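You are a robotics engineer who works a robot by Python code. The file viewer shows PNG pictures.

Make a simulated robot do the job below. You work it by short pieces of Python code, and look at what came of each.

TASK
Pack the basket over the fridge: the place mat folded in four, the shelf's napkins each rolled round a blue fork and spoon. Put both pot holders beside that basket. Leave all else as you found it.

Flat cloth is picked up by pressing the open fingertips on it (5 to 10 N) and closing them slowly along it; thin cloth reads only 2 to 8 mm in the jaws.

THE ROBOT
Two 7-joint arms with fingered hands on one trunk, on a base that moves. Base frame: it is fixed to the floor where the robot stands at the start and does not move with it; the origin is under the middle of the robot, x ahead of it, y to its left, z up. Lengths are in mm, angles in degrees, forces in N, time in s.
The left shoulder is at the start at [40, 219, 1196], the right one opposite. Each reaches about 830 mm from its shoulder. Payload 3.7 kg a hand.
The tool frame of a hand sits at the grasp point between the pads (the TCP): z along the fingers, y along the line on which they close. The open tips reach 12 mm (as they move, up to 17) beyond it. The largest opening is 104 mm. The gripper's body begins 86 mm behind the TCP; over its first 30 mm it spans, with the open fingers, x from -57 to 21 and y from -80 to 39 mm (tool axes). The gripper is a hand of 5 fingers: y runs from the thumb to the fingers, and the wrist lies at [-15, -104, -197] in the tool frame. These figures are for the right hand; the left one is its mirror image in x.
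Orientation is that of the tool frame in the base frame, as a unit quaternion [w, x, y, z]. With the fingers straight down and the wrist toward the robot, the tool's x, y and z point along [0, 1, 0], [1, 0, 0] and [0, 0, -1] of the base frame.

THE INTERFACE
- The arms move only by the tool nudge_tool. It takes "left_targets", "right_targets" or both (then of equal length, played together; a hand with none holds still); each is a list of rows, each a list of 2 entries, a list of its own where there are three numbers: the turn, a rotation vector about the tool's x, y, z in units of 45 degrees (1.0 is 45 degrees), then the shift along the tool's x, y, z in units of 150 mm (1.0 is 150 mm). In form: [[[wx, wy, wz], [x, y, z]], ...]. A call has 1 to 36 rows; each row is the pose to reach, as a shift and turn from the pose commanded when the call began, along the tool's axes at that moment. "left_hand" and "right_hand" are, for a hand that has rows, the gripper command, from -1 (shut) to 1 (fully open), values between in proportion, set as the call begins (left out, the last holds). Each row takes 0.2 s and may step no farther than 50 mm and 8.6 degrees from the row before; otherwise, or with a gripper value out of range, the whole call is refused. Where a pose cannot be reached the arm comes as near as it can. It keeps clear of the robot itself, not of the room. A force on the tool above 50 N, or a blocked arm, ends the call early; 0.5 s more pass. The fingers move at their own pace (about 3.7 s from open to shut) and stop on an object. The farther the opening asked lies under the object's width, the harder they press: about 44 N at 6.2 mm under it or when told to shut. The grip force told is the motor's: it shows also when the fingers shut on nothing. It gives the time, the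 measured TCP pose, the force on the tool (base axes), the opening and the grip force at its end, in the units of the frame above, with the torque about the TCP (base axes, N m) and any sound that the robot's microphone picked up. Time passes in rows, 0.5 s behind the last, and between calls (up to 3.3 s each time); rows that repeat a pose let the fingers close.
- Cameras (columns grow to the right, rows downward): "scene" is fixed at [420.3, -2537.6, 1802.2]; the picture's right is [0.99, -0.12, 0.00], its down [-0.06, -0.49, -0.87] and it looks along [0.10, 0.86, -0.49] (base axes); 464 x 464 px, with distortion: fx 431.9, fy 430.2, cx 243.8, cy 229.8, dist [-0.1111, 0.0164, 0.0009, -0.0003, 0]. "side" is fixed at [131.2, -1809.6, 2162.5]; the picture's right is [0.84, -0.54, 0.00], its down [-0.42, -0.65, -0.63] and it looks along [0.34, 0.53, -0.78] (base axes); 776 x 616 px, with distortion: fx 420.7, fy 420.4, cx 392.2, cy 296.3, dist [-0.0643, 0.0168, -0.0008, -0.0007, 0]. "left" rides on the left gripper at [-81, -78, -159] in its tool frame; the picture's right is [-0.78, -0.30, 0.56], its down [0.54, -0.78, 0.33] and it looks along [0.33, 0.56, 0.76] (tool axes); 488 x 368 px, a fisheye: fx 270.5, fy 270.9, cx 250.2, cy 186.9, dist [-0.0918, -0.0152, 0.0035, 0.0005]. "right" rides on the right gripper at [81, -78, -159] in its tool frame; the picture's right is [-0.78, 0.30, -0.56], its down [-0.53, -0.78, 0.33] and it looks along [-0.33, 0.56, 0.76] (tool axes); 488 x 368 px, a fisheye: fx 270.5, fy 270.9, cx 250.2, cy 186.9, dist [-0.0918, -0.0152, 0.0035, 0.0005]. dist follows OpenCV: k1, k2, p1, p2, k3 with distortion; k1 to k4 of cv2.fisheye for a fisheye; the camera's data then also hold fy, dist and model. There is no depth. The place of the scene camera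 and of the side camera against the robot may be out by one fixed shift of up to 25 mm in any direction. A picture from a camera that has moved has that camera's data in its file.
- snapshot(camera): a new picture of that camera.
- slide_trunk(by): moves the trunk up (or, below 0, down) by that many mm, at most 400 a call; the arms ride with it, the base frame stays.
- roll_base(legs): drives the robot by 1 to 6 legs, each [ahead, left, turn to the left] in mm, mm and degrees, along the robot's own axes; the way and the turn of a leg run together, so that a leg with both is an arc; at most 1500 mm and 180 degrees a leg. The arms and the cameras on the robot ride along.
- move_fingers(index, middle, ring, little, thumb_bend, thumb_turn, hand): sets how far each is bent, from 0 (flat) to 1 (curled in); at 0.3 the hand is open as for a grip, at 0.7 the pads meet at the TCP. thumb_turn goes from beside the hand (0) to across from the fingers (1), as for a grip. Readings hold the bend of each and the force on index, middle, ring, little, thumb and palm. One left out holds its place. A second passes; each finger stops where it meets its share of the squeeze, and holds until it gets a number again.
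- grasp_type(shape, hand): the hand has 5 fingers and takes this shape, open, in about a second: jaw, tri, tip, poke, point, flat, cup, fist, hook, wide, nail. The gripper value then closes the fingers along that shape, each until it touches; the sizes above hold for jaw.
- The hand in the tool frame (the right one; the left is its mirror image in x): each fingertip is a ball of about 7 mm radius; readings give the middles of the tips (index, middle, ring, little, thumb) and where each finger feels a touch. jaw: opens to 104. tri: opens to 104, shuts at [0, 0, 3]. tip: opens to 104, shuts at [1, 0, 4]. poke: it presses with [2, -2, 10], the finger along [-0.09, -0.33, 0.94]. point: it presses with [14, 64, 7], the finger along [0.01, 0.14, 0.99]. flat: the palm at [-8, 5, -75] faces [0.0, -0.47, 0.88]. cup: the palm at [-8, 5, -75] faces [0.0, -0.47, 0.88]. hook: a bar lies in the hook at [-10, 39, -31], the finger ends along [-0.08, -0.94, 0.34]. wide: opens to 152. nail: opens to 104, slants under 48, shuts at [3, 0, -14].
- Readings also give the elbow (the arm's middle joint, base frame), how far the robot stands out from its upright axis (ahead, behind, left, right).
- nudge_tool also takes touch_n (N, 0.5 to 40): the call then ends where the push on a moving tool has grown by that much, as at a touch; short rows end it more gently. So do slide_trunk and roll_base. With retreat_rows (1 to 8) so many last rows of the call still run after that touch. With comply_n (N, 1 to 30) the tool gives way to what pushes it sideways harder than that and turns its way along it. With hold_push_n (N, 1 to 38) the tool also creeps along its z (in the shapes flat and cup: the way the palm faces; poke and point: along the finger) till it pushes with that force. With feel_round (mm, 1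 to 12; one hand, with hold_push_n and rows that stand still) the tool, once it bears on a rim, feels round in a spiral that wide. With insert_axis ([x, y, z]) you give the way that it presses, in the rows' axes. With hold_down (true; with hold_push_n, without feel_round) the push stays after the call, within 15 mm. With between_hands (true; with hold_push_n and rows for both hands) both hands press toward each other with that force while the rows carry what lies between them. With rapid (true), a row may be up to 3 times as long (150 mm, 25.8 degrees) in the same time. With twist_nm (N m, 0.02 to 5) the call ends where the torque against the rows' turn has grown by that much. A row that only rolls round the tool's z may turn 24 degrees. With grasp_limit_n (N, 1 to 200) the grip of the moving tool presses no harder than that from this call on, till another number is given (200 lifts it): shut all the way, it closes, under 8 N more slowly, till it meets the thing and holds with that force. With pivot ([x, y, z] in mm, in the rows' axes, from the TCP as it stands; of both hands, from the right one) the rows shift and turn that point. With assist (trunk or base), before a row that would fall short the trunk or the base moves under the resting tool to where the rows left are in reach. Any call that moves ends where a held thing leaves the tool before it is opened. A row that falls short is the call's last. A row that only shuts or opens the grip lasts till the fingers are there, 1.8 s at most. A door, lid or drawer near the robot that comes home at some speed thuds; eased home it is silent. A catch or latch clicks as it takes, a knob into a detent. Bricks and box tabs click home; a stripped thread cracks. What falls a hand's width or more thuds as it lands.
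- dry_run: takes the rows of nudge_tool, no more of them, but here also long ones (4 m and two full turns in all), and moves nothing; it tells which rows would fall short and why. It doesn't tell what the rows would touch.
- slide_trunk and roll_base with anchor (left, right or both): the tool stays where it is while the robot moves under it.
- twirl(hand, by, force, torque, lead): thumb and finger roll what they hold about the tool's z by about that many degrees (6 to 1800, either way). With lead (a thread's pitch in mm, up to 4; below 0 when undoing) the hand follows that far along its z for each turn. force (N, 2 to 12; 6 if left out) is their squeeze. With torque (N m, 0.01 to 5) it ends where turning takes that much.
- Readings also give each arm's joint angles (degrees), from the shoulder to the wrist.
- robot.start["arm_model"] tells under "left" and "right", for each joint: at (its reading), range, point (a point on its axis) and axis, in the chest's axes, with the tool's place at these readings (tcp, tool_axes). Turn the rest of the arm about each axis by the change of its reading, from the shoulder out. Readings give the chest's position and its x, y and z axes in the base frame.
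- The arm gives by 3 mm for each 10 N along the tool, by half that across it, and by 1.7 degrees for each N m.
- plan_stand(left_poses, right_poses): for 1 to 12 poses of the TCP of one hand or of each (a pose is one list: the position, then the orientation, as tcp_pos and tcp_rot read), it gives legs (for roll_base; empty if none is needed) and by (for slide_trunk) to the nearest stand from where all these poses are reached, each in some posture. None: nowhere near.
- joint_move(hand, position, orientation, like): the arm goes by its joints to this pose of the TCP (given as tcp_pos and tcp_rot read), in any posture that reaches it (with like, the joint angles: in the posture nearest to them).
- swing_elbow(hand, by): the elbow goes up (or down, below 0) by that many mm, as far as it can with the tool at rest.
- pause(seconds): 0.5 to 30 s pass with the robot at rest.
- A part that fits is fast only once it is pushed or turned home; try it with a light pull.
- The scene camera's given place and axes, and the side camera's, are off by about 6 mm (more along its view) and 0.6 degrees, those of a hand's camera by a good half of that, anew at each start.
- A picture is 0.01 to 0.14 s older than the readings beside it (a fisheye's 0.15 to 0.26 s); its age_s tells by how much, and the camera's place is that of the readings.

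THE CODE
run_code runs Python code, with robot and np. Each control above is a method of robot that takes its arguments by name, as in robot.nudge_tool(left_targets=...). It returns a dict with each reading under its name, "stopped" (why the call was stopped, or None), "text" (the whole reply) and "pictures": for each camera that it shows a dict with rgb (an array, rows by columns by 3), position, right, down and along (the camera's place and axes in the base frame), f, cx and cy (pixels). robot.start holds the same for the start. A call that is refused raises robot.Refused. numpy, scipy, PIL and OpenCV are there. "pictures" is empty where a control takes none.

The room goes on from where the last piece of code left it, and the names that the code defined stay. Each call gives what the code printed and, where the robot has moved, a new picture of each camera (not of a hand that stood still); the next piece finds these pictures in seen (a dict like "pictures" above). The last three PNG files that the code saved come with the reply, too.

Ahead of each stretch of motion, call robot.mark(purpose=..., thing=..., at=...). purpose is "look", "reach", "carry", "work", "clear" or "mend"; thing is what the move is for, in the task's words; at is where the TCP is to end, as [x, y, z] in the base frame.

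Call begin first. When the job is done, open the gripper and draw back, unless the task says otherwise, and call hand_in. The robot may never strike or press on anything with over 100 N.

Request:
begin()

```text
The code runs in /workdir/runs/start0.
time_s: 0.0
left_tcp_pos: [526.6, 275.1, 979.6]
left_tcp_rot: [-0.004, 0.705, 0.71, 0.0]
left_contact_force: [0.0, 0.0, 0.0]
left_moment: [0.0, 0.0, 0.0]
left_width: 103.6
left_grasp_force: 0.1
left_shape: jaw
left_bend: [0.3, 0.3, 0.3, 0.3, 0.3, 0.97]
left_finger forces: [0.1, 0.0, 0.0, 0.1, 0.1, 0.0]
left_fingertips: [[-5.7, 58.0, 3.5], [10.7, 58.8, 4.2], [27.3, 59.7, 0.9], [43.3, 56.6, -19.3], [0.6, -59.4, 2.4]]
left_joint angles: [34.9, 22.2, -4.4, 109.0, 22.2, -104.1, 11.3]
left_elbow: [224.9, 338.2, 965.9]
right_tcp_pos: [395.9, -153.0, 1290.3]
right_tcp_rot: [-0.005, 0.707, 0.707, 0.003]
right_contact_force: [0.0, 0.0, 0.0]
right_moment: [0.0, 0.0, 0.0]
right_width: 103.7
right_grasp_force: 0.1
right_shape: jaw
right_bend: [0.3, 0.3, 0.3, 0.3, 0.3, 0.97]
right_finger forces: [0.0, 0.1, 0.1, 0.1, 0.0, 0.0]
right_fingertips: [[5.7, 58.4, 3.4], [-11.6, 59.1, 3.9], [-27.5, 59.1, 0.4], [-43.4, 57.0, -18.6], [0.6, -58.8, 2.2]]
right_joint angles: [129.2, 43.4, -76.8, 109.0, -83.3, 102.9, -113.0]
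right_elbow: [226.1, -422.9, 1353.9]
trunk travel left (down, up): [-433.0, 39.0]
robot x, y, heading: [0.1, -0.4, -0.0]
stands out: [600.0, 320.0, 400.0, 490.0]
chest position: [2.5, 0.1, 1195.3]
chest axes: [[1.0, 0.0, -0.0021], [0.0, 1.0, 0.0], [0.0021, 0.0, 1.0]]
at 0 s; pictures: scene, right, left, side
```

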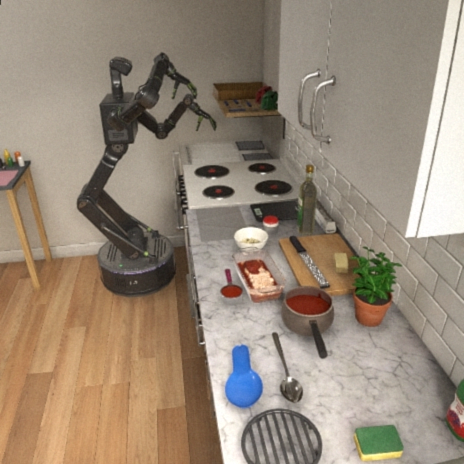

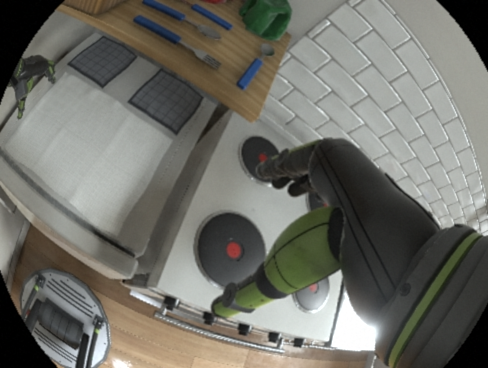

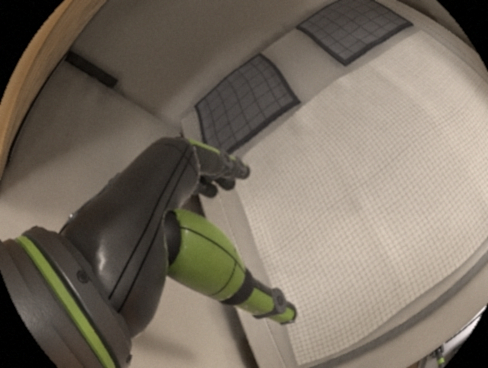

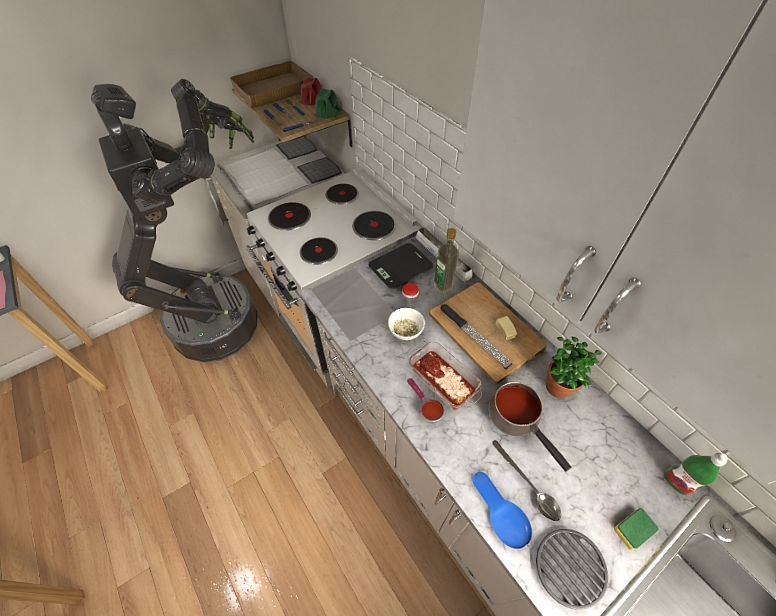

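```python
import numpy as np, cv2, json
from PIL import Image
S=robot.start
print(S.keys())
print(S['text'] if 'text' in S else '')
for k,v in S['pictures'].items():
    print(k,{a:(b if a!='rgb' else b.shape) for a,b in v.items()})
print(S['arm_model'])
def crop(p,box,scale,name):
    im=Image.fromarray(p['rgb']).crop(box)
    im=im.resize((int(im.width*scale),int(im.height*scale)),Image.BICUBIC); im.save(name)
P=S['pictures']
crop(P['side'],(190,40,390,240),5,'a.png')
crop(P['scene'],(160,60,310,210),6,'b.png')
crop(P['right'],(0,0,330,280),3,'c.png')
```

```text
dict_keys(['stopped', 'text', 'time_s', 'left_tcp_pos', 'left_tcp_rot', 'left_contact_force', 'left_moment', 'left_width', 'left_grasp_force', 'left_shape', 'left_bend', 'left_finger forces', 'left_fingertips', 'left_joint angles', 'left_elbow', 'right_tcp_pos', 'right_tcp_rot', 'right_contact_force', 'right_moment', 'right_width', 'right_grasp_force', 'right_shape', 'right_bend', 'right_finger forces', 'right_fingertips', 'right_joint angles', 'right_elbow', 'trunk travel left (down, up)', 'robot x, y, heading', 'stands out', 'chest position', 'chest axes', 'pictures', 'arm_model'])
time_s: 0.0
left_tcp_pos: [526.6, 275.1, 979.6]
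left_tcp_rot: [-0.004, 0.705, 0.71, 0.0]
left_contact_force: [0.0, 0.0, 0.0]
left_moment: [0.0, 0.0, 0.0]
left_width: 103.6
left_grasp_force: 0.1
left_shape: jaw
left_bend: [0.3, 0.3, 0.3, 0.3, 0.3, 0.97]
left_finger forces: [0.1, 0.0, 0.0, 0.1, 0.1, 0.0]
left_fingertips: [[-5.7, 58.0, 3.5], [10.7, 58.8, 4.2], [27.3, 59.7, 0.9], [43.3, 56.6, -19.3], [0.6, -59.4, 2.4]]
left_joint angles: [34.9, 22.2, -4.4, 109.0, 22.2, -104.1, 11.3]
left_elbow: [224.9, 338.2, 965.9]
right_tcp_pos: [395.9, -153.0, 1290.3]
right_tcp_rot: [-0.005, 0.707, 0.707, 0.003]
right_contact_force: [0.0, 0.0, 0.0]
right_moment: [0.0, 0.0, 0.0]
right_width: 103.7
right_grasp_force: 0.1
right_shape: jaw
right_bend: [0.3, 0.3, 0.3, 0.3, 0.3, 0.97]
right_finger forces: [0.0, 0.1, 0.1, 0.1, 0.0, 0.0]
right_fingertips: [[5.7, 58.4, 3.4], [-11.6, 59.1, 3.9], [-27.5, 59.1, 0.4], [-43.4, 57.0, -18.6], [0.6, -58.8, 2.2]]
right_joint angles: [129.2, 43.4, -76.8, 109.0, -83.3, 102.9, -113.0]
right_elbow: [226.1, -422.9, 1353.9]
trunk travel left (down, up): [-433.0, 39.0]
robot x, y, heading: [0.1, -0.4, -0.0]
stands out: [600.0, 320.0, 400.0, 490.0]
chest position: [2.5, 0.1, 1195.3]
chest axes: [[1.0, 0.0, -0.0021], [0.0, 1.0, 0.0], [0.0021, 0.0, 1.0]]
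scene {'position': array([  420.3, -2537.6,  1802.2]), 'right': array([ 0.9928, -0.1199,  0.    ]), 'down': array([-0.0593, -0.4912, -0.869 ]), 'along': array([ 0.1042,  0.8627, -0.4948]), 'f': 431.9, 'cx': 243.8, 'cy': 229.8, 'fy': 430.2, 'dist': array([-0.1111,  0.0164,  0.0009, -0.0003,  0.    ]), 'model': 'radial', 'age_s': 0.097, 'rgb': (464, 464, 3)}
right {'position': array([ 318. ,  -73.6, 1449.8]), 'right': array([ 0.2979, -0.7828,  0.5462]), 'down': array([-0.7777, -0.5309, -0.3367]), 'along': array([ 0.5536, -0.3245, -0.767 ]), 'f': 270.5, 'cx': 250.2, 'cy': 186.9, 'fy': 270.9, 'dist': array([-0.0918, -0.0152,  0.0035,  0.0005]), 'model': 'fisheye', 'age_s': 0.193, 'rgb': (368, 488, 3)}
left {'position': array([ 449.5,  192.7, 1138.1]), 'right': array([-0.2941, -0.7743, -0.5603]), 'down': array([-0.7819,  0.532 , -0.3248]), 'along': array([ 0.5496,  0.3427, -0.7619]), 'f': 270.5, 'cx': 250.2, 'cy': 186.9, 'fy': 270.9, 'dist': array([-0.0918, -0.0152,  0.0035,  0.0005]), 'model': 'fisheye', 'age_s': 0.234, 'rgb': (368, 488, 3)}
side {'position': array([  131.2, -1809.6,  2162.5]), 'right': array([ 0.8421, -0.5393,  0.    ]), 'down': array([-0.4189, -0.6541, -0.6299]), 'along': array([ 0.3397,  0.5304, -0.7767]), 'f': 420.7, 'cx': 392.2, 'cy': 296.3, 'fy': 420.4, 'dist': array([-0.0643,  0.0168, -0.0008, -0.0007,  0.    ]), 'model': 'radial', 'age_s': 0.098, 'rgb': (616, 776, 3)}
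{'left': {'at': [34.92, 22.21, -4.44, 108.98, 22.21, -104.11, 11.33], 'range': [[-66.0, 170.0], [-23.0, 147.0], [-147.0, 147.0], [2.0, 144.0], [-164.0, 164.0], [-115.0, 115.0], [-172.0, 172.0]], 'point': [[37.6, 150.6, 0.7], [37.6, 219.1, 0.7], [88.1, 255.1, -71.5], [222.8, 337.6, -228.8], [295.9, 326.4, -167.9], [418.3, 288.4, -15.5], [451.4, 288.9, -59.5]], 'axis': [[0.0, -1.0, 0.0], [0.8188, 0.0, 0.5741], [-0.5315, -0.378, 0.7581], [0.1529, -0.923, -0.353], [-0.6149, 0.1907, -0.7652], [-0.1508, -0.9808, -0.1233], [-0.6008, -0.0081, 0.7993]], 'slides': [False, False, False, False, False, False, False], 'tcp': [522.6, 275.1, -213.0], 'tool_axes': [[-0.0063, 1.0, 0.0054], [1.0, 0.0063, -0.0012], [-0.0012, 0.0054, -1.0]]}, 'right': {'at': [129.22, 43.43, -76.76, 109.0, -83.27, 102.95, -113.04], 'range': [[-66.0, 170.0], [-23.0, 147.0], [-147.0, 147.0], [2.0, 144.0], [-164.0, 164.0], [-115.0, 115.0], [-172.0, 172.0]], 'point': [[37.6, -150.6, 0.7], [37.6, -219.1, 0.7], [91.0, -284.6, 44.5], [223.2, -423.1, 158.7], [252.1, -347.9, 210.5], [285.8, -170.2, 293.9], [318.9, -169.7, 250.0]], 'axis': [[0.0, -1.0, 0.0], [0.6338, 0.0, -0.7735], [0.5617, -0.6875, 0.4603], [-0.7387, -0.1663, 0.6531], [0.1693, 0.8922, 0.4187], [-0.7345, 0.3975, -0.55], [0.6025, 0.009, -0.798]], 'slides': [False, False, False, False, False, False, False], 'tcp': [390.4, -153.0, 96.9], 'tool_axes': [[-0.0001, 0.9999, 0.0112], [1.0, 0.0001, 0.0009], [0.0009, 0.0112, -0.9999]]}}
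at 0 s; pictures: a.png, b.png, c.png
```

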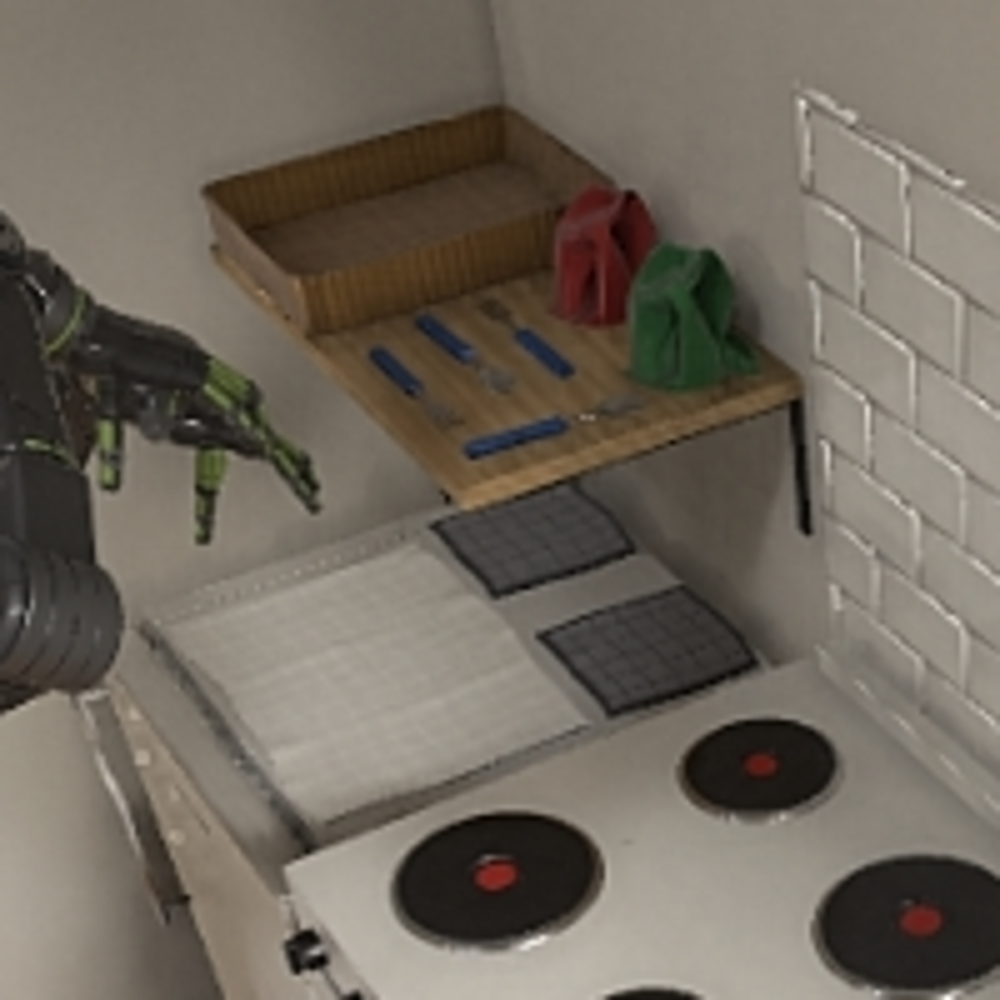

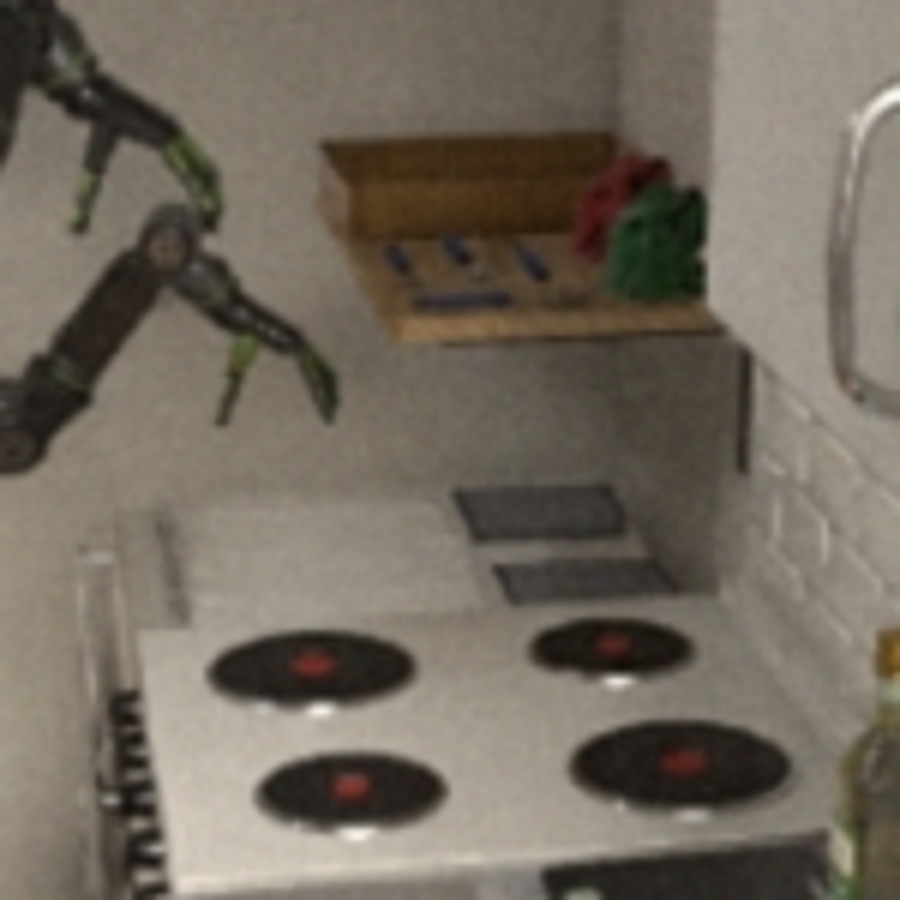

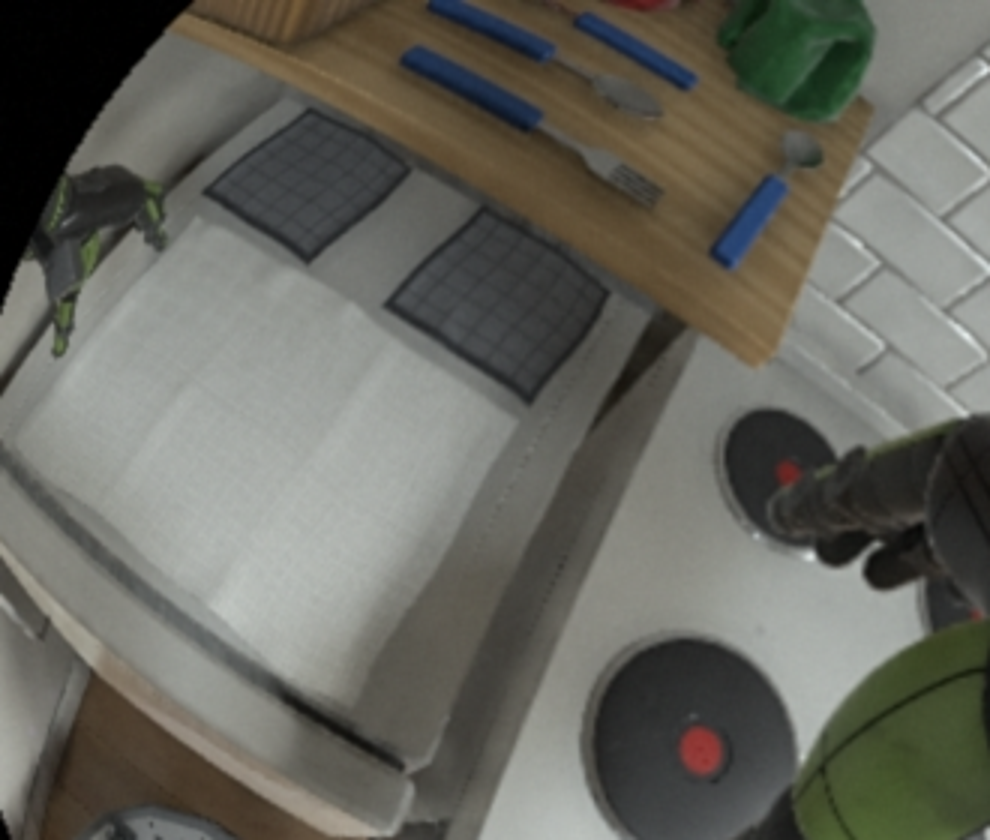

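```python
from scipy.spatial.transform import Rotation as Rot
from scipy.optimize import least_squares
def K(p): return np.array([[p['f'],0,p['cx']],[0,p.get('fy',p['f']),p['cy']],[0,0,1.]])
def Rc(p): return np.array([p['right'],p['down'],p['along']],float)
def proj(p,X):
    X=np.atleast_2d(np.array(X,float)); c=(X-p['position'])@Rc(p).T
    d=np.array(p['dist'],float)
    if p['model']=='fisheye':
        r=np.hypot(c[:,0],c[:,1]); th=np.arctan2(r,c[:,2])
        td=th*(1+d[0]*th**2+d[1]*th**4+d[2]*th**6+d[3]*th**8)
        s=td/np.maximum(r,1e-9); x=c[:,0]*s; y=c[:,1]*s
        bad=th>1.45
    else:
        a=c[:,0]/c[:,2]; b=c[:,1]/c[:,2]; r2=a*a+b*b
        k=1+d[0]*r2+d[1]*r2**2+d[4]*r2**3
        x=a*k+2*d[2]*a*b+d[3]*(r2+2*a*a); y=b*k+d[2]*(r2+2*b*b)+2*d[3]*a*b
        bad=(c[:,2]<=0)|(r2>2.5)
    uv=np.stack([x*p['f']+p['cx'],y*p['fy']+p['cy']],1); uv[bad]=-1000
    return uv
def ray(p,uv):
    uv=np.array(uv,float).reshape(-1,1,2); d=np.array(p['dist'],float)
    if p['model']=='fisheye':
        x=(uv[:,0,0]-p['cx'])/p['f']; y=(uv[:,0,1]-p['cy'])/p['fy']; td=np.hypot(x,y); th=td.copy()
        for i in range(30):
            f=th*(1+d[0]*th**2+d[1]*th**4+d[2]*th**6+d[3]*th**8)-td
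            g=1+3*d[0]*th**2+5*d[1]*th**4+7*d[2]*th**6+9*d[3]*th**8
            th-=f/g
        c=np.stack([np.sin(th)*x/td,np.sin(th)*y/td,np.cos(th)],1)
    else:
        n=cv2.undistortPointsIter(uv,K(p),d,None,None,(3,100,1e-9))[:,0]
        c=np.c_[n,np.ones(len(n))]
    w=c@Rc(p); return w/np.linalg.norm(w,axis=1,keepdims=True)
def onz(p,uv,z):
    r=ray(p,uv); t=(z-p['position'][2])/r[:,2]; X=p['position']+r*t[:,None]
    return X[0] if len(X)==1 else X
def tri(*obs):
    A=np.zeros((3,3)); b=np.zeros(3); L=[]
    for p,uv in obs:
        r=ray(p,uv)[0]; M=np.eye(3)-np.outer(r,r); A+=M; b+=M@p['position']; L.append((M,p['position']))
    X=np.linalg.solve(A,b); return X.round(1),[round(float(np.linalg.norm(M@(X-o))),1) for M,o in L]
def ortho(p,z,xr,yr,s=2,name=None,grid=50,marks=[]):
    # picture: up = +x, left = +y
    xs=np.arange(xr[1],xr[0],-1/s); ys=np.arange(yr[1],yr[0],-1/s)
    Y,X=np.meshgrid(ys,xs); uv=proj(p,np.c_[X.ravel(),Y.ravel(),np.full(X.size,z)])
    im=cv2.remap(p['rgb'],uv[:,0].reshape(X.shape).astype(np.float32),uv[:,1].reshape(X.shape).astype(np.float32),cv2.INTER_CUBIC)
    im=np.ascontiguousarray(im)
    if grid:
        ov=im.copy()
        for x in range(int(np.ceil(xr[0]/grid)*grid),int(xr[1])+1,grid):
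            v=int((xr[1]-x)*s); cv2.line(ov,(0,v),(im.shape[1],v),(255,255,0),1); cv2.putText(im,str(x),(2,v-2),0,0.45,(255,60,255),1);cv2.putText(ov,str(x),(2,v-2),0,0.45,(255,60,255),1)
        for y in range(int(np.ceil(yr[0]/grid)*grid),int(yr[1])+1,grid):
            u=int((yr[1]-y)*s); cv2.line(ov,(u,0),(u,im.shape[0]),(255,255,0),1); cv2.putText(im,str(y),(u+2,12),0,0.45,(255,60,255),1);cv2.putText(ov,str(y),(u+2,12),0,0.45,(255,60,255),1)
        im=cv2.addWeighted(im,0.75,ov,0.25,0)
    for m in marks: cv2.circle(im,(int((yr[1]-m[1])*s),int((xr[1]-m[0])*s)),4,(255,0,0),1)
    if name: Image.fromarray(im).save(name)
    return im
np.set_printoptions(suppress=True,precision=1,linewidth=160)
P0=P
sd=lambda u,v:(P0['side'],(190+(u+.5)/5-.5,40+(v+.5)/5-.5))
sc=lambda u,v:(P0['scene'],(160+(u+.5)/6-.5,60+(v+.5)/6-.5))
rt=lambda u,v:(P0['right'],((u+.5)/3-.5,(v+.5)/3-.5))
lf=lambda u,v:(P0['left'],(u,v))
print('shelf front right top',tri(sd(462,497),sc(398,322),rt(770,358)))
print('shelf back right top',tri(sd(803,378),rt(872,105)))
print('spoon handle end',tri(sd(467,450),sc(415,301),rt(722,258)))
print('fork1 handle end',tri(sd(377,352),sc(392,248),rt(408,55)))
print('ph R front left',tri(sd(537,635),sc(493,566),rt(386,303),lf(297,28)))
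print('ph R front right',tri(sd(610,717),sc(510,603),rt(530,404)))
print('ph L front right',tri(sd(495,598),sc(474,541),rt(310,263),lf(300,102)))
print('ph L front left',tri(sd(430,525),sc(453,490),rt(205,190)))
print('ph L front right',tri(sd(495,598),sc(474,541),rt(310,263)))
print('basket FL top',tri(sd(203,190),sc(320,145)))
print('basket FR top',tri(sd(303,278),sc(350,183)))
print('basket BL top',tri(sd(502,105),sc(612,133)))
print('basket FR bot',tri(sd(308,337),sc(353,238),rt(292,43)))
print('hob',tri(sd(495,876),sc(312,664),rt(701,750)))
print('hob2',tri(sd(760,765),sc(613,644),rt(788,472)))
crop(P['left'],(0,0,488,368),2.5,'c.png')
```

```text
shelf front right top (array([ 616. , -154.3, 1191.9]), [10.2, 8.0, 2.7])
shelf back right top (array([ 972. , -136. , 1192.5]), [3.1, 3.1])
spoon handle end (array([ 640.7, -105.8, 1202.7]), [13.8, 13.4, 1.1])
fork1 handle end (array([ 637.7,  104.7, 1206.1]), [14.9, 15.0, 2.2])
ph R front left (array([750.8, 107.4, 882.1]), [15.8, 37.1, 13.1, 62.3])
ph R front right (array([737.9, -72.4, 874.2]), [15.6, 15.1, 4.8])
ph L front right (array([731.5, 196.7, 858.9]), [12.6, 17.5, 9.6, 5.1])
ph L front left (array([726.2, 362.2, 868.6]), [10.9, 20.2, 9.9])
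ph L front right (array([731.3, 193. , 862.5]), [11.3, 18.8, 7.9])
basket FL top (array([ 582.1,  386. , 1263.6]), [17.4, 17.4])
basket FR top (array([ 597.1,  135.5, 1270.3]), [15.3, 15.3])
basket BL top (array([ 906.7,  396.6, 1267.6]), [16.3, 16.3])
basket FR bot (array([ 599.1,  168.2, 1205.7]), [10.2, 13.3, 3.6])
hob (array([ 523.7, -313.7,  922.2]), [10.7, 14.0, 3.4])
hob2 (array([ 803. , -299.3,  922.6]), [9.7, 12.3, 3.0])
at 0 s; pictures: c.png
```

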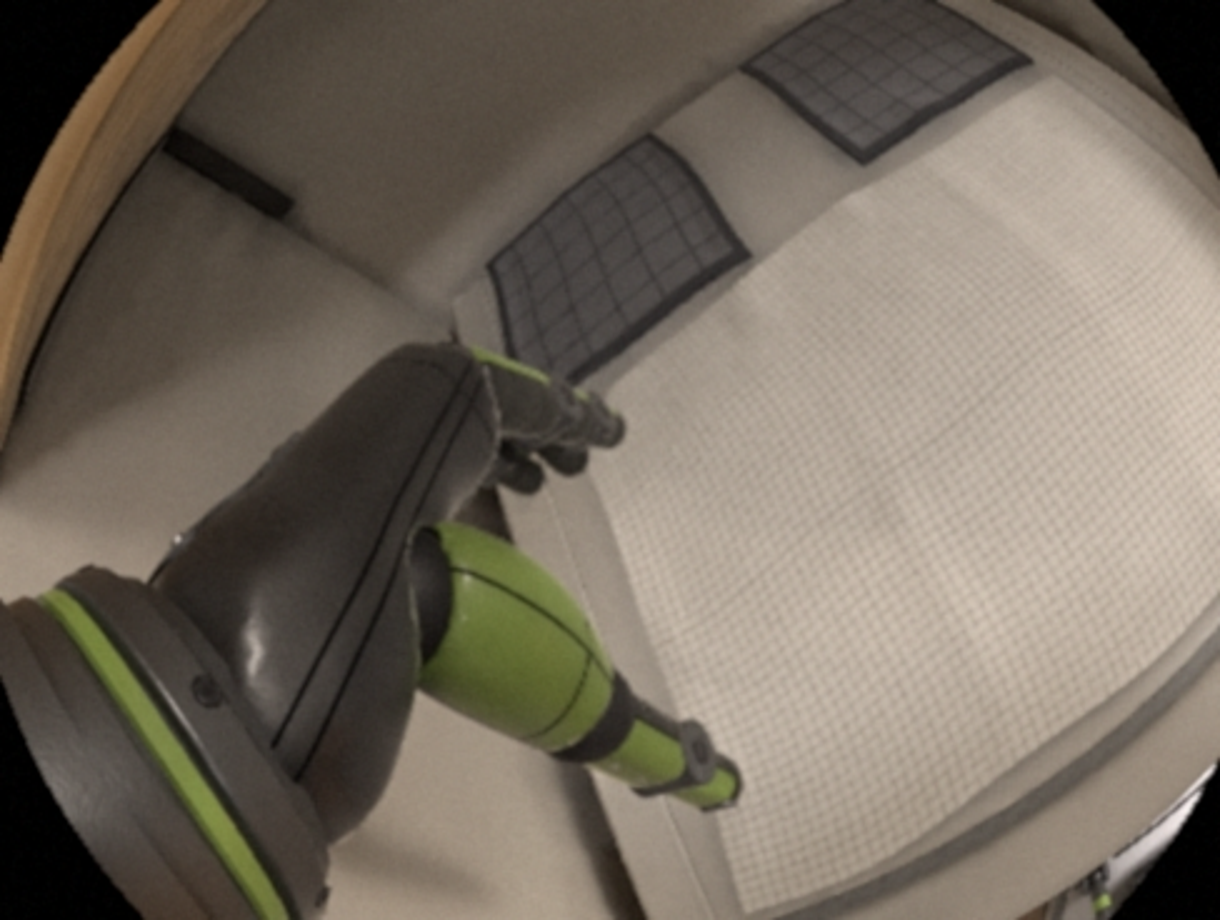

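```python
lf=lambda u,v:(P0['left'],((u+.5)/2.5-.5,(v+.5)/2.5-.5))
print('phR FL',tri(rt(386,303),lf(864,165)))
print('phR FR',tri(rt(530,404),lf(1034,63)))
print('phR BL',tri(rt(484,207),lf(740,68)))
print('phL FR',tri(rt(310,263),lf(753,258)))
print('phL BR',tri(rt(411,168),lf(650,133)))
print('phL BL',tri(rt(311,108),lf(487,265)))
print('mat BR',tri(rt(518,424),lf(1056,76)))
print('mat FL',tri(rt(14,445),lf(748,912)))
def qR(q): return Rot.from_quat([q[1],q[2],q[3],q[0]]).as_matrix()
def Rq(R):
    q=Rot.from_matrix(R).as_quat(); return [q[3],q[0],q[1],q[2]]
def tips(r,h): return np.array(r[h+'_tcp_pos'])+np.array(r[h+'_fingertips'])@qR(r[h+'_tcp_rot']).T
TL,TR=tips(S,'left'),tips(S,'right')
obs=[ [sd(462,497),sc(398,322),rt(770,358)],[sd(803,378),rt(872,105)],[sd(467,450),sc(415,301),rt(722,258)],[sd(377,352),sc(392,248),rt(408,55)],
[sd(537,635),sc(493,566),rt(386,303),lf(864,165)],[sd(610,717),sc(510,603),rt(530,404),lf(1034,63)],[sd(495,598),sc(474,541),rt(310,263),lf(753,258)],[sd(430,525),sc(453,490),rt(205,190)],
[sd(683,585),rt(484,207),lf(740,68)],[sd(637,550),sc(629,535),rt(411,168),lf(650,133)],[sc(612,485),rt(311,108),lf(487,265)],
[sd(203,190),sc(320,145)],[sd(303,278),sc(350,183)],[sd(502,105),sc(612,133)],[sd(308,337),sc(353,238),rt(292,43)],[sd(495,876),sc(312,664),rt(701,750)],[sd(760,765),sc(613,644),rt(788,472)],
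[sd(420,318),sc(449,238),rt(433,5)],[sd(570,373),sc(545,277),rt(692,82)]]
known=[(TR[4],sd(203,537)),(TR[4],sc(78,228)),(TL[4],sc(223,418)),(TL[4],rt(59,349)),(TR[0],sd(312,503)),(TL[0],sc(330,414)),(TR[4],rt(650,926)),(TL[4],lf(722,785))]
names=['scene','side','right','left']
def adj(p,d):
    q=dict(p); R=Rot.from_rotvec(np.radians(d[3:])).as_matrix(); q['position']=p['position']+d[:3]
    for k in('right','down','along'): q[k]=R@p[k]
    return q
def nm(p): return [n for n in names if P0[n] is p][0]
X0=np.array([tri(*o)[0] for o in obs])
def res(x):
    C={n:adj(P0[n],x[6*i:6*i+6]) for i,n in enumerate(names)}; X=x[24:].reshape(-1,3); r=[]
    for o,Xi in zip(obs,X):
        for p,uv in o: r+=list((proj(C[nm(p)],Xi)[0]-uv)/0.6)
    for Xi,(p,uv) in known[:6]: r+=list((proj(C[nm(p)],Xi)[0]-uv)/1.2)
    for i in range(4):
        r+=list(x[6*i:6*i+3]/(15 if i<2 else 3.5))+list(x[6*i+3:6*i+6]/(0.5 if i<2 else .35))
    return np.array(r)
sol=least_squares(res,np.r_[np.zeros(24),X0.ravel()],loss='soft_l1')
print(sol.x[:24].reshape(4,6).round(2)); print(sol.x[24:].reshape(-1,3)); print(np.sqrt(np.mean(sol.fun**2)))
CAL={n:sol.x[6*i:6*i+6] for i,n in enumerate(names)}
C0={n:adj(P0[n],CAL[n]) for n in names}
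for Xi,(p,uv) in known: print(nm(p),proj(C0[nm(p)],Xi)[0]-uv)
ortho(C0['right'],868,(300,1000),(-250,480),1.4,'a.png');ortho(C0['left'],868,(300,1000),(-250,480),1.4,'b.png');ortho(C0['side'],1195,(500,1050),(-250,480),1.4,'c.png')
```

```text
phR FL (array([752.1, 104.1, 850.6]), [7.0, 7.0])
phR FR (array([748.8, -69.1, 852.5]), [5.8, 5.8])
phR BL (array([937.9, 104.9, 843.9]), [5.4, 5.4])
phL FR (array([745.8, 200.8, 844.2]), [7.2, 7.2])
phL BR (array([922.4, 203.9, 850.2]), [5.7, 5.7])
phL BL (array([943.3, 391.6, 834.5]), [4.2, 4.2])
mat BR (array([724.7, -69.8, 853.4]), [4.2, 4.2])
mat FL (array([411.6, 326.1, 882.8]), [0.6, 0.6])
[[ -5.7   0.7  -6.7   0.2  -0.2  -0.4]
 [-15.9   2.7   1.7  -0.3  -0.2   0. ]
 [ -1.    1.7   2.3  -0.4   0.6   0.3]
 [  2.3   0.3   3.6  -0.2  -0.    0.1]]
[[ 614.1 -153.2 1187.7]
 [ 962.2 -133.2 1188.7]
 [ 641.6 -103.7 1198.4]
 [ 641.   112.4 1199.2]
 [ 743.   103.8  857.4]
 [ 743.5  -67.7  857.7]
 [ 733.5  197.8  854.1]
 [ 730.6  371.5  859.3]
 [ 918.7  105.5  856.1]
 [ 907.9  201.   858. ]
 [ 913.4  376.6  853.8]
 [ 590.4  425.7 1249.4]
 [ 604.3  169.8 1256.8]
 [ 922.2  443.6 1252.1]
 [ 603.1  176.5 1199.9]
 [ 523.5 -316.   920.4]
 [ 803.9 -299.4  919. ]
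 [ 698.9  144.4 1199.7]
 [ 779.   -20.3 1197.5]]
1.9567851275800072
side [-18.1 -10.3]
scene [ 0.5 -0.2]
scene [0.5 0.6]
right [1.1 0. ]
side [-11.8 -12.2]
scene [0.5 1.1]
right [ 2.1 -0.2]
left [-3.7  0.7]
at 0 s; pictures: a.png, b.png, c.png
```

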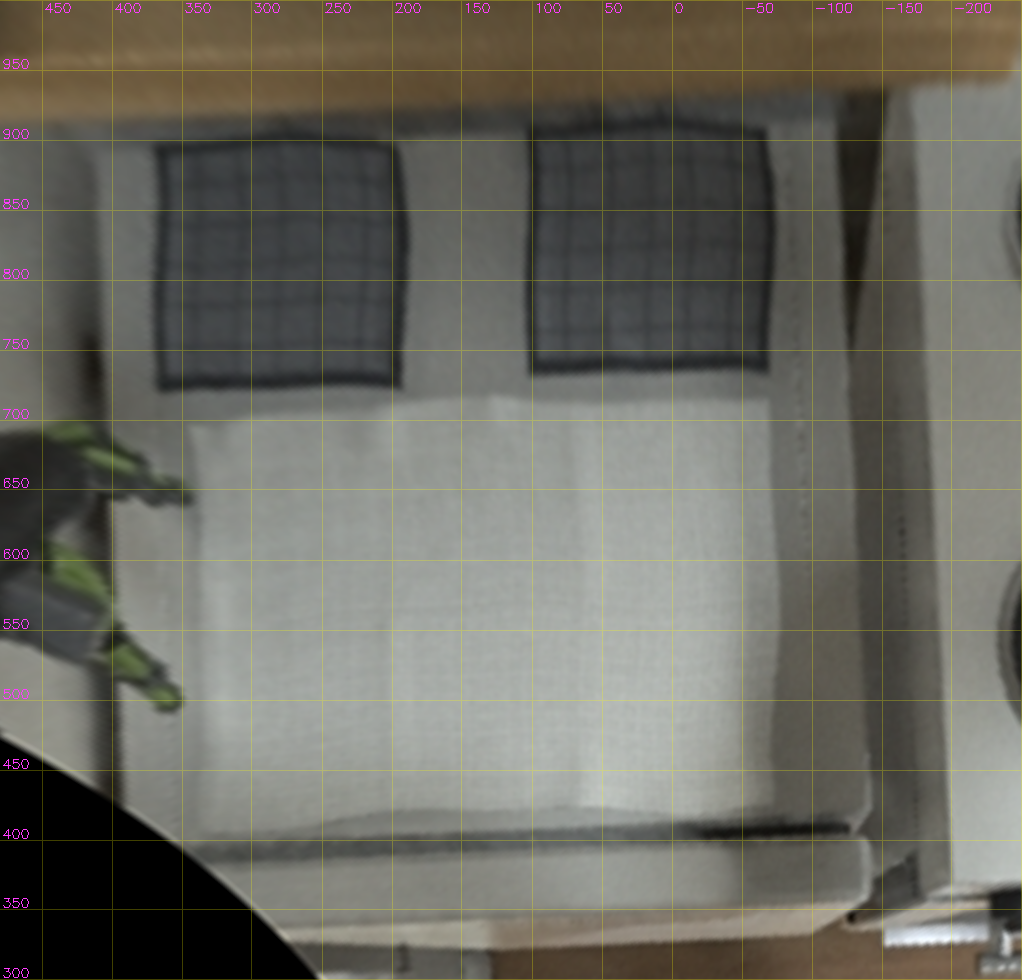

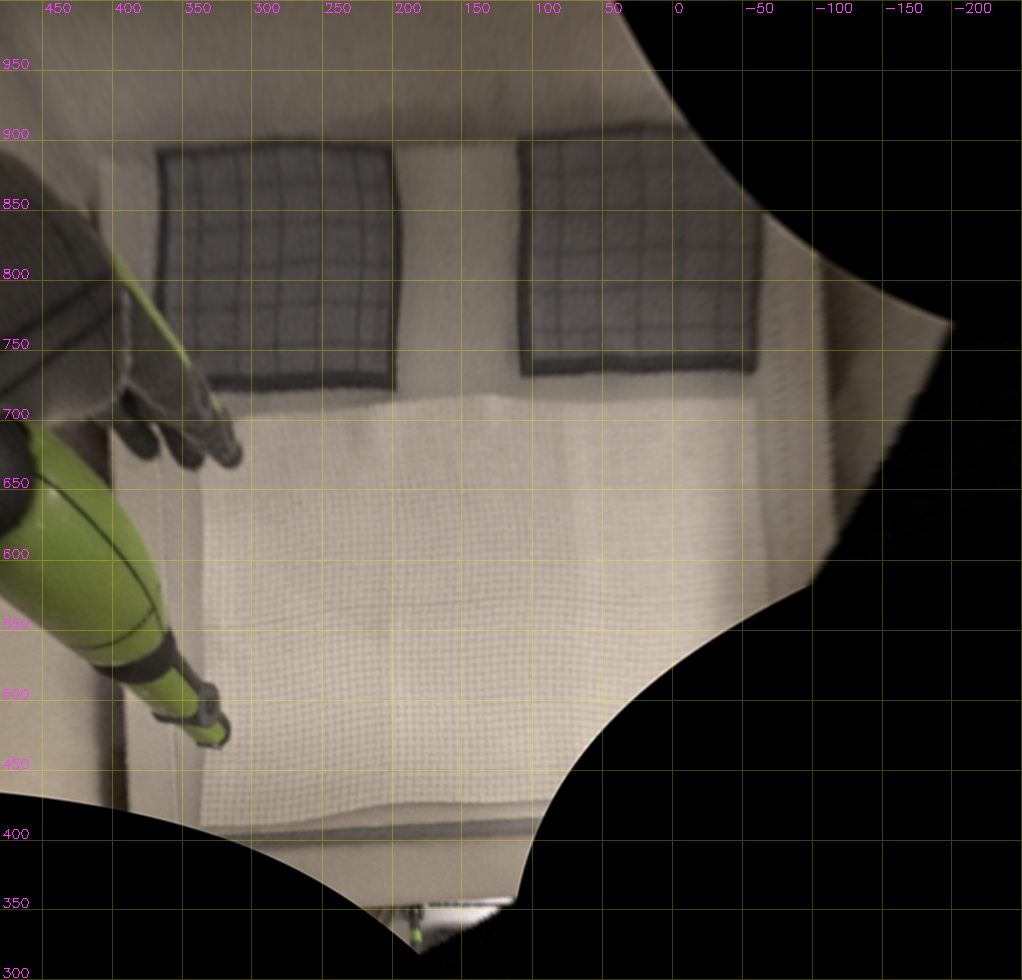

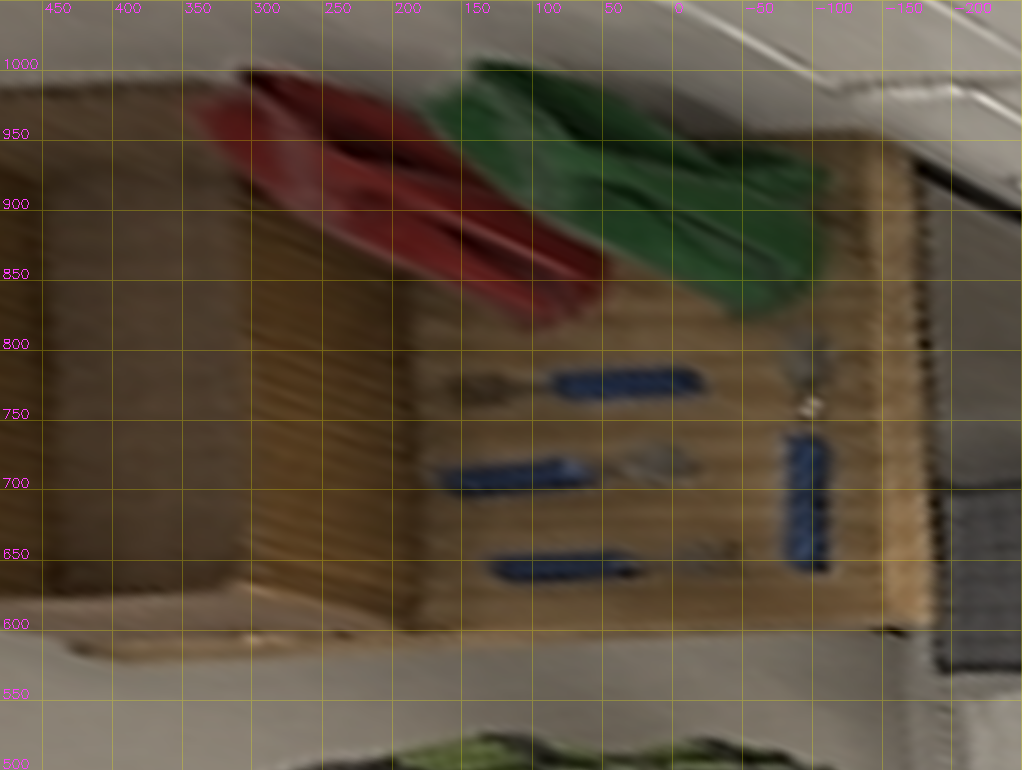

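```python
import time
known=[(TL[4],sd(203,537)),(TR[4],sc(78,228)),(TL[4],sc(223,418)),(TL[4],rt(59,349)),(TL[0],sd(312,503)),(TL[0],sc(330,414)),(TR[4],sd(108,485))]
def res(x):
    C={n:adj(P0[n],x[6*i:6*i+6]) for i,n in enumerate(names)}; X=x[24:].reshape(-1,3); r=[]
    for o,Xi in zip(obs,X):
        for p,uv in o: r+=list((proj(C[nm(p)],Xi)[0]-uv)/0.6)
    for Xi,(p,uv) in known: r+=list((proj(C[nm(p)],Xi)[0]-uv)/1.2)
    for i in range(4):
        r+=list(x[6*i:6*i+3]/(15 if i<2 else 3.5))+list(x[6*i+3:6*i+6]/(0.5 if i<2 else .35))
    return np.array(r)
sol=least_squares(res,np.r_[np.zeros(24),X0.ravel()],loss='soft_l1')
print(sol.x[:24].reshape(4,6).round(2)); print(sol.x[24:].reshape(-1,3)); print(np.sqrt(np.mean(sol.fun**2)))
CAL={n:sol.x[6*i:6*i+6] for i,n in enumerate(names)}
C0={n:adj(P0[n],CAL[n]) for n in names}
for Xi,(p,uv) in known: print(nm(p),proj(C0[nm(p)],Xi)[0]-uv)
# wall corner
r1=ray(C0['side'],sd(497,50)[1])[0]; r2=ray(C0['scene'],sc(620,60)[1])[0]
t=np.linalg.solve(np.c_[r1[:2],-r2[:2]],(C0['scene']['position']-C0['side']['position'])[:2]); print('corner',C0['side']['position']+t[0]*r1)
print('skirting',onz(C0['side'],[(5,378),(90,340),(240,272)],0),onz(C0['scene'],[(5,263),(90,255),(180,247)],0))
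ortho(C0['side'],0,(-700,600),(-700,800),0.65,'a.png',100);ortho(C0['right'],200,(-100,600),(-400,600),1,'b.png',100)
crop(P['side'],(60,60,340,400),3,'c.png')
```

```text
[[ -4.2  -3.1  -8.3   0.1  -0.1  -0.5]
 [-10.5  -0.6  -5.7  -0.2  -0.2   0.1]
 [ -0.1   0.5   0.5  -0.4   0.6   0.3]
 [  3.    0.1   2.1  -0.2   0.    0.1]]
[[ 617.3 -155.2 1184. ]
 [ 965.2 -135.  1186. ]
 [ 644.6 -105.3 1195. ]
 [ 644.3  112.3 1195.6]
 [ 745.6  102.8  853.7]
 [ 745.5  -69.4  854.7]
 [ 736.2  197.4  850.1]
 [ 733.4  371.7  855.3]
 [ 921.6  104.5  852.8]
 [ 910.9  200.5  854.6]
 [ 917.1  377.3  849.8]
 [ 592.9  423.  1246.6]
 [ 606.6  165.5 1254.4]
 [ 925.4  444.2 1248.3]
 [ 606.1  176.8 1196.3]
 [ 525.5 -318.3  916.9]
 [ 806.4 -301.6  915.8]
 [ 702.2  144.2 1196.3]
 [ 782.2  -21.6 1194.4]]
0.6553514080404417
side [-0.1 -0.2]
scene [ 0.1 -0.7]
scene [0.1 0.1]
right [ 0.5 -0.3]
side [0.2 0.7]
scene [0.1 0.6]
side [-0.5 -0.8]
corner [ 932.8  450.1 1300.9]
skirting [[-1193.3   350.4     0. ]
 [ -708.5   364.6     0. ]
 [  292.2   405.7     0. ]] [[-1053.6   321.1     0. ]
 [ -406.9   359.6     0. ]
 [  289.4   392.8     0. ]]
at 0 s; pictures: a.png, b.png, c.png
```

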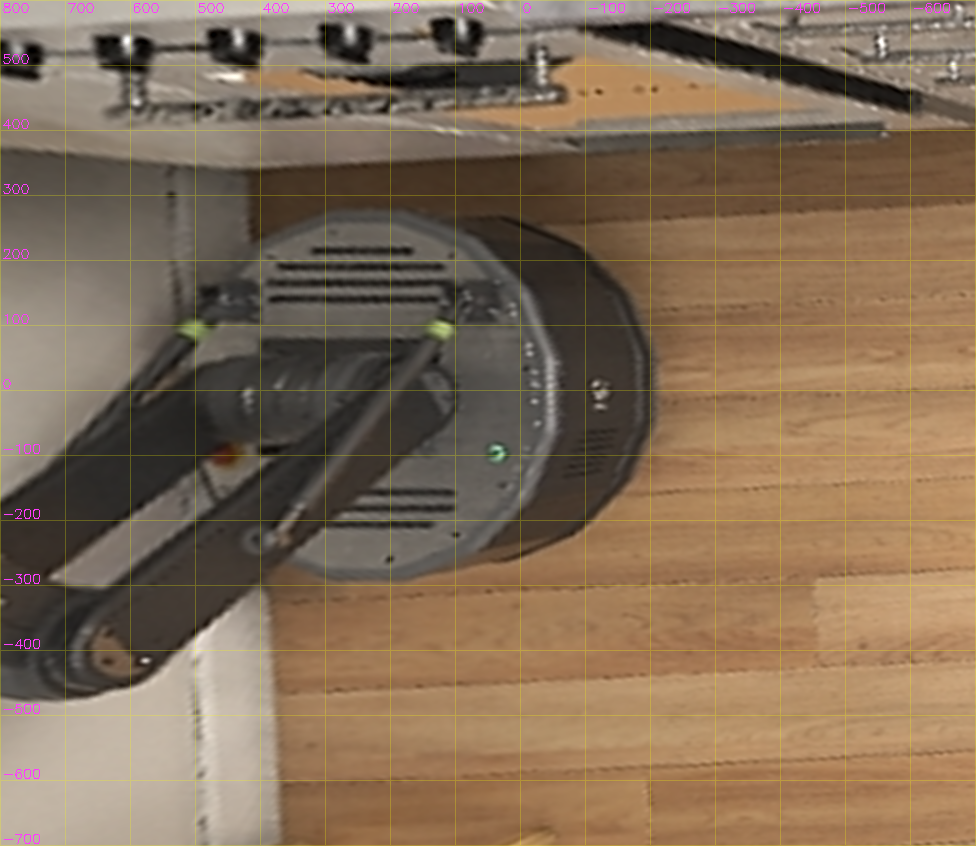

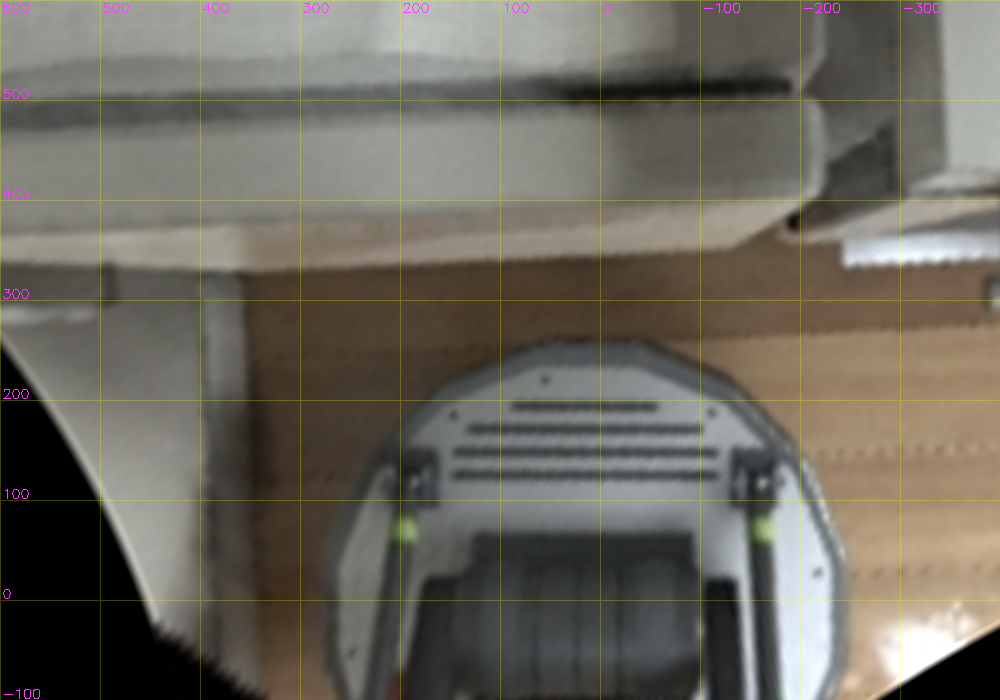

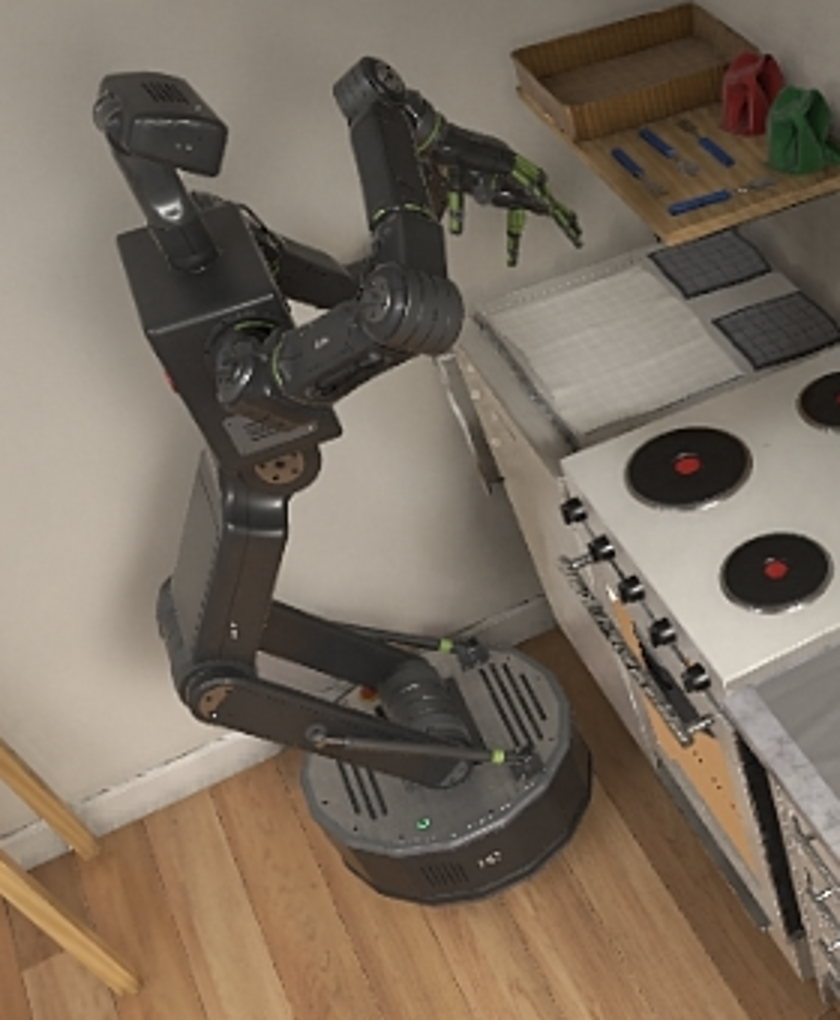

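```python
AM=S['arm_model']; ST=S
def fk(h,q,chest=None,axes=None):
    m=AM[h]; R=np.eye(3); t=np.zeros(3); pts=[]
    for i in range(7):
        p=np.array(m['point'][i]); a=np.array(m['axis'][i]); pts.append(R@p+t)
        Ri=Rot.from_rotvec(a/np.linalg.norm(a)*np.radians(q[i]-m['at'][i])).as_matrix()
        t=t+R@(p-Ri@p); R=R@Ri
    tcp=R@np.array(m['tcp'])+t; Rt=R@np.array(m['tool_axes']).T
    c=np.array(ST['chest position'] if chest is None else chest); A=np.array(ST['chest axes'] if axes is None else axes).T
    return A@tcp+c,A@Rt,np.array(pts)@A.T+c
print(fk('left',S['left_joint angles'])[0],fk('right',S['right_joint angles'])[0])
RD=np.array([[0,1,0],[1,0,0],[0,0,-1.]]).T
def Rz(a): return Rot.from_euler('z',a,degrees=True).as_matrix()
def ori(yaw=0,pitch=0,roll=0):
    # yaw: about up; pitch>0: fingers point forward (away from wrist); roll about the heading
    return Rz(yaw)@Rot.from_euler('x',roll,degrees=True).as_matrix()@Rot.from_euler('y',-pitch,degrees=True).as_matrix()@RD
def ik(h,p,R,q0,chest=None,axes=None,elb=None,w=0.02):
    rg=np.array(AM[h]['range']); q0=np.clip(q0,rg[:,0]+2.1,rg[:,1]-2.1)
    def f(q):
        a,b,pts=fk(h,q,chest,axes)
        r=np.r_[a-p,np.degrees(Rot.from_matrix(b@R.T).as_rotvec())*3,(q-q0)*w]
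        if elb is not None: r=np.r_[r,(pts[3][elb[0]]-elb[1])*0.05]
        return r
    s=least_squares(f,q0,bounds=(rg[:,0]+2,rg[:,1]-2)); a,b,pts=fk(h,s.x,chest,axes)
    return s.x,np.linalg.norm(s.fun[:6]),pts
def pose(h,r=None):
    r=r or ST; return np.array(r[h+'_tcp_pos'],float),qR(r[h+'_tcp_rot'])
def torows(p0,R0,poses):
    return [[list(map(float,np.degrees(Rot.from_matrix(R0.T@R).as_rotvec())/45)),list(map(float,R0.T@(np.array(p)-p0)/150))] for p,R in poses]
p0,R0=pose('left')
d=robot.dry_run(left_targets=torows(p0,R0,[((680,300,880),ori(3))])); print(d)
p0,R0=pose('right')
d=robot.dry_run(right_targets=torows(p0,R0,[((400,-100,1000),ori(3)),((690,-40,880),ori(3))])); print(d)
print(robot.plan_stand(left_poses=[[680,300,870]+Rq(ori(3)),[440,300,870]+Rq(ori(3))],right_poses=[[690,-40,870]+Rq(ori(3)),[450,-40,870]+Rq(ori(3))]))
```

```text
[524.6 275.3 981.2] [ 393.3 -152.6 1291.1]
{'stopped': None, 'text': 'every row is in reach\nleft fingertips at the last pose, as now bent (base frame): [[737.0, 297.0, 878.0], [737.0, 314.0, 877.0], [738.0, 331.0, 881.0], [734.0, 346.0, 900.0], [620.0, 297.0, 879.0]]', 'every row is in reach': '', 'left fingertips at the last pose, as now bent (base frame)': [[737.0, 297.0, 878.0], [737.0, 314.0, 877.0], [738.0, 331.0, 881.0], [734.0, 346.0, 900.0], [620.0, 297.0, 879.0]], 'pictures': {}}
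{'stopped': None, 'text': 'every row is in reach\nright fingertips at the last pose, as now bent (base frame): [[746.0, -31.0, 878.0], [748.0, -48.0, 877.0], [749.0, -65.0, 881.0], [748.0, -80.0, 900.0], [630.0, -43.0, 879.0]]', 'every row is in reach': '', 'right fingertips at the last pose, as now bent (base frame)': [[746.0, -31.0, 878.0], [748.0, -48.0, 877.0], [749.0, -65.0, 881.0], [748.0, -80.0, 900.0], [630.0, -43.0, 879.0]], 'pictures': {}}
{'stopped': None, 'text': 'legs: [[0.0, 75.0, 0.0]]\nby: -100.0', 'legs': [[0.0, 75.0, 0.0]], 'by': -100.0, 'pictures': {}}
at 0 s; pictures: scene, side
```

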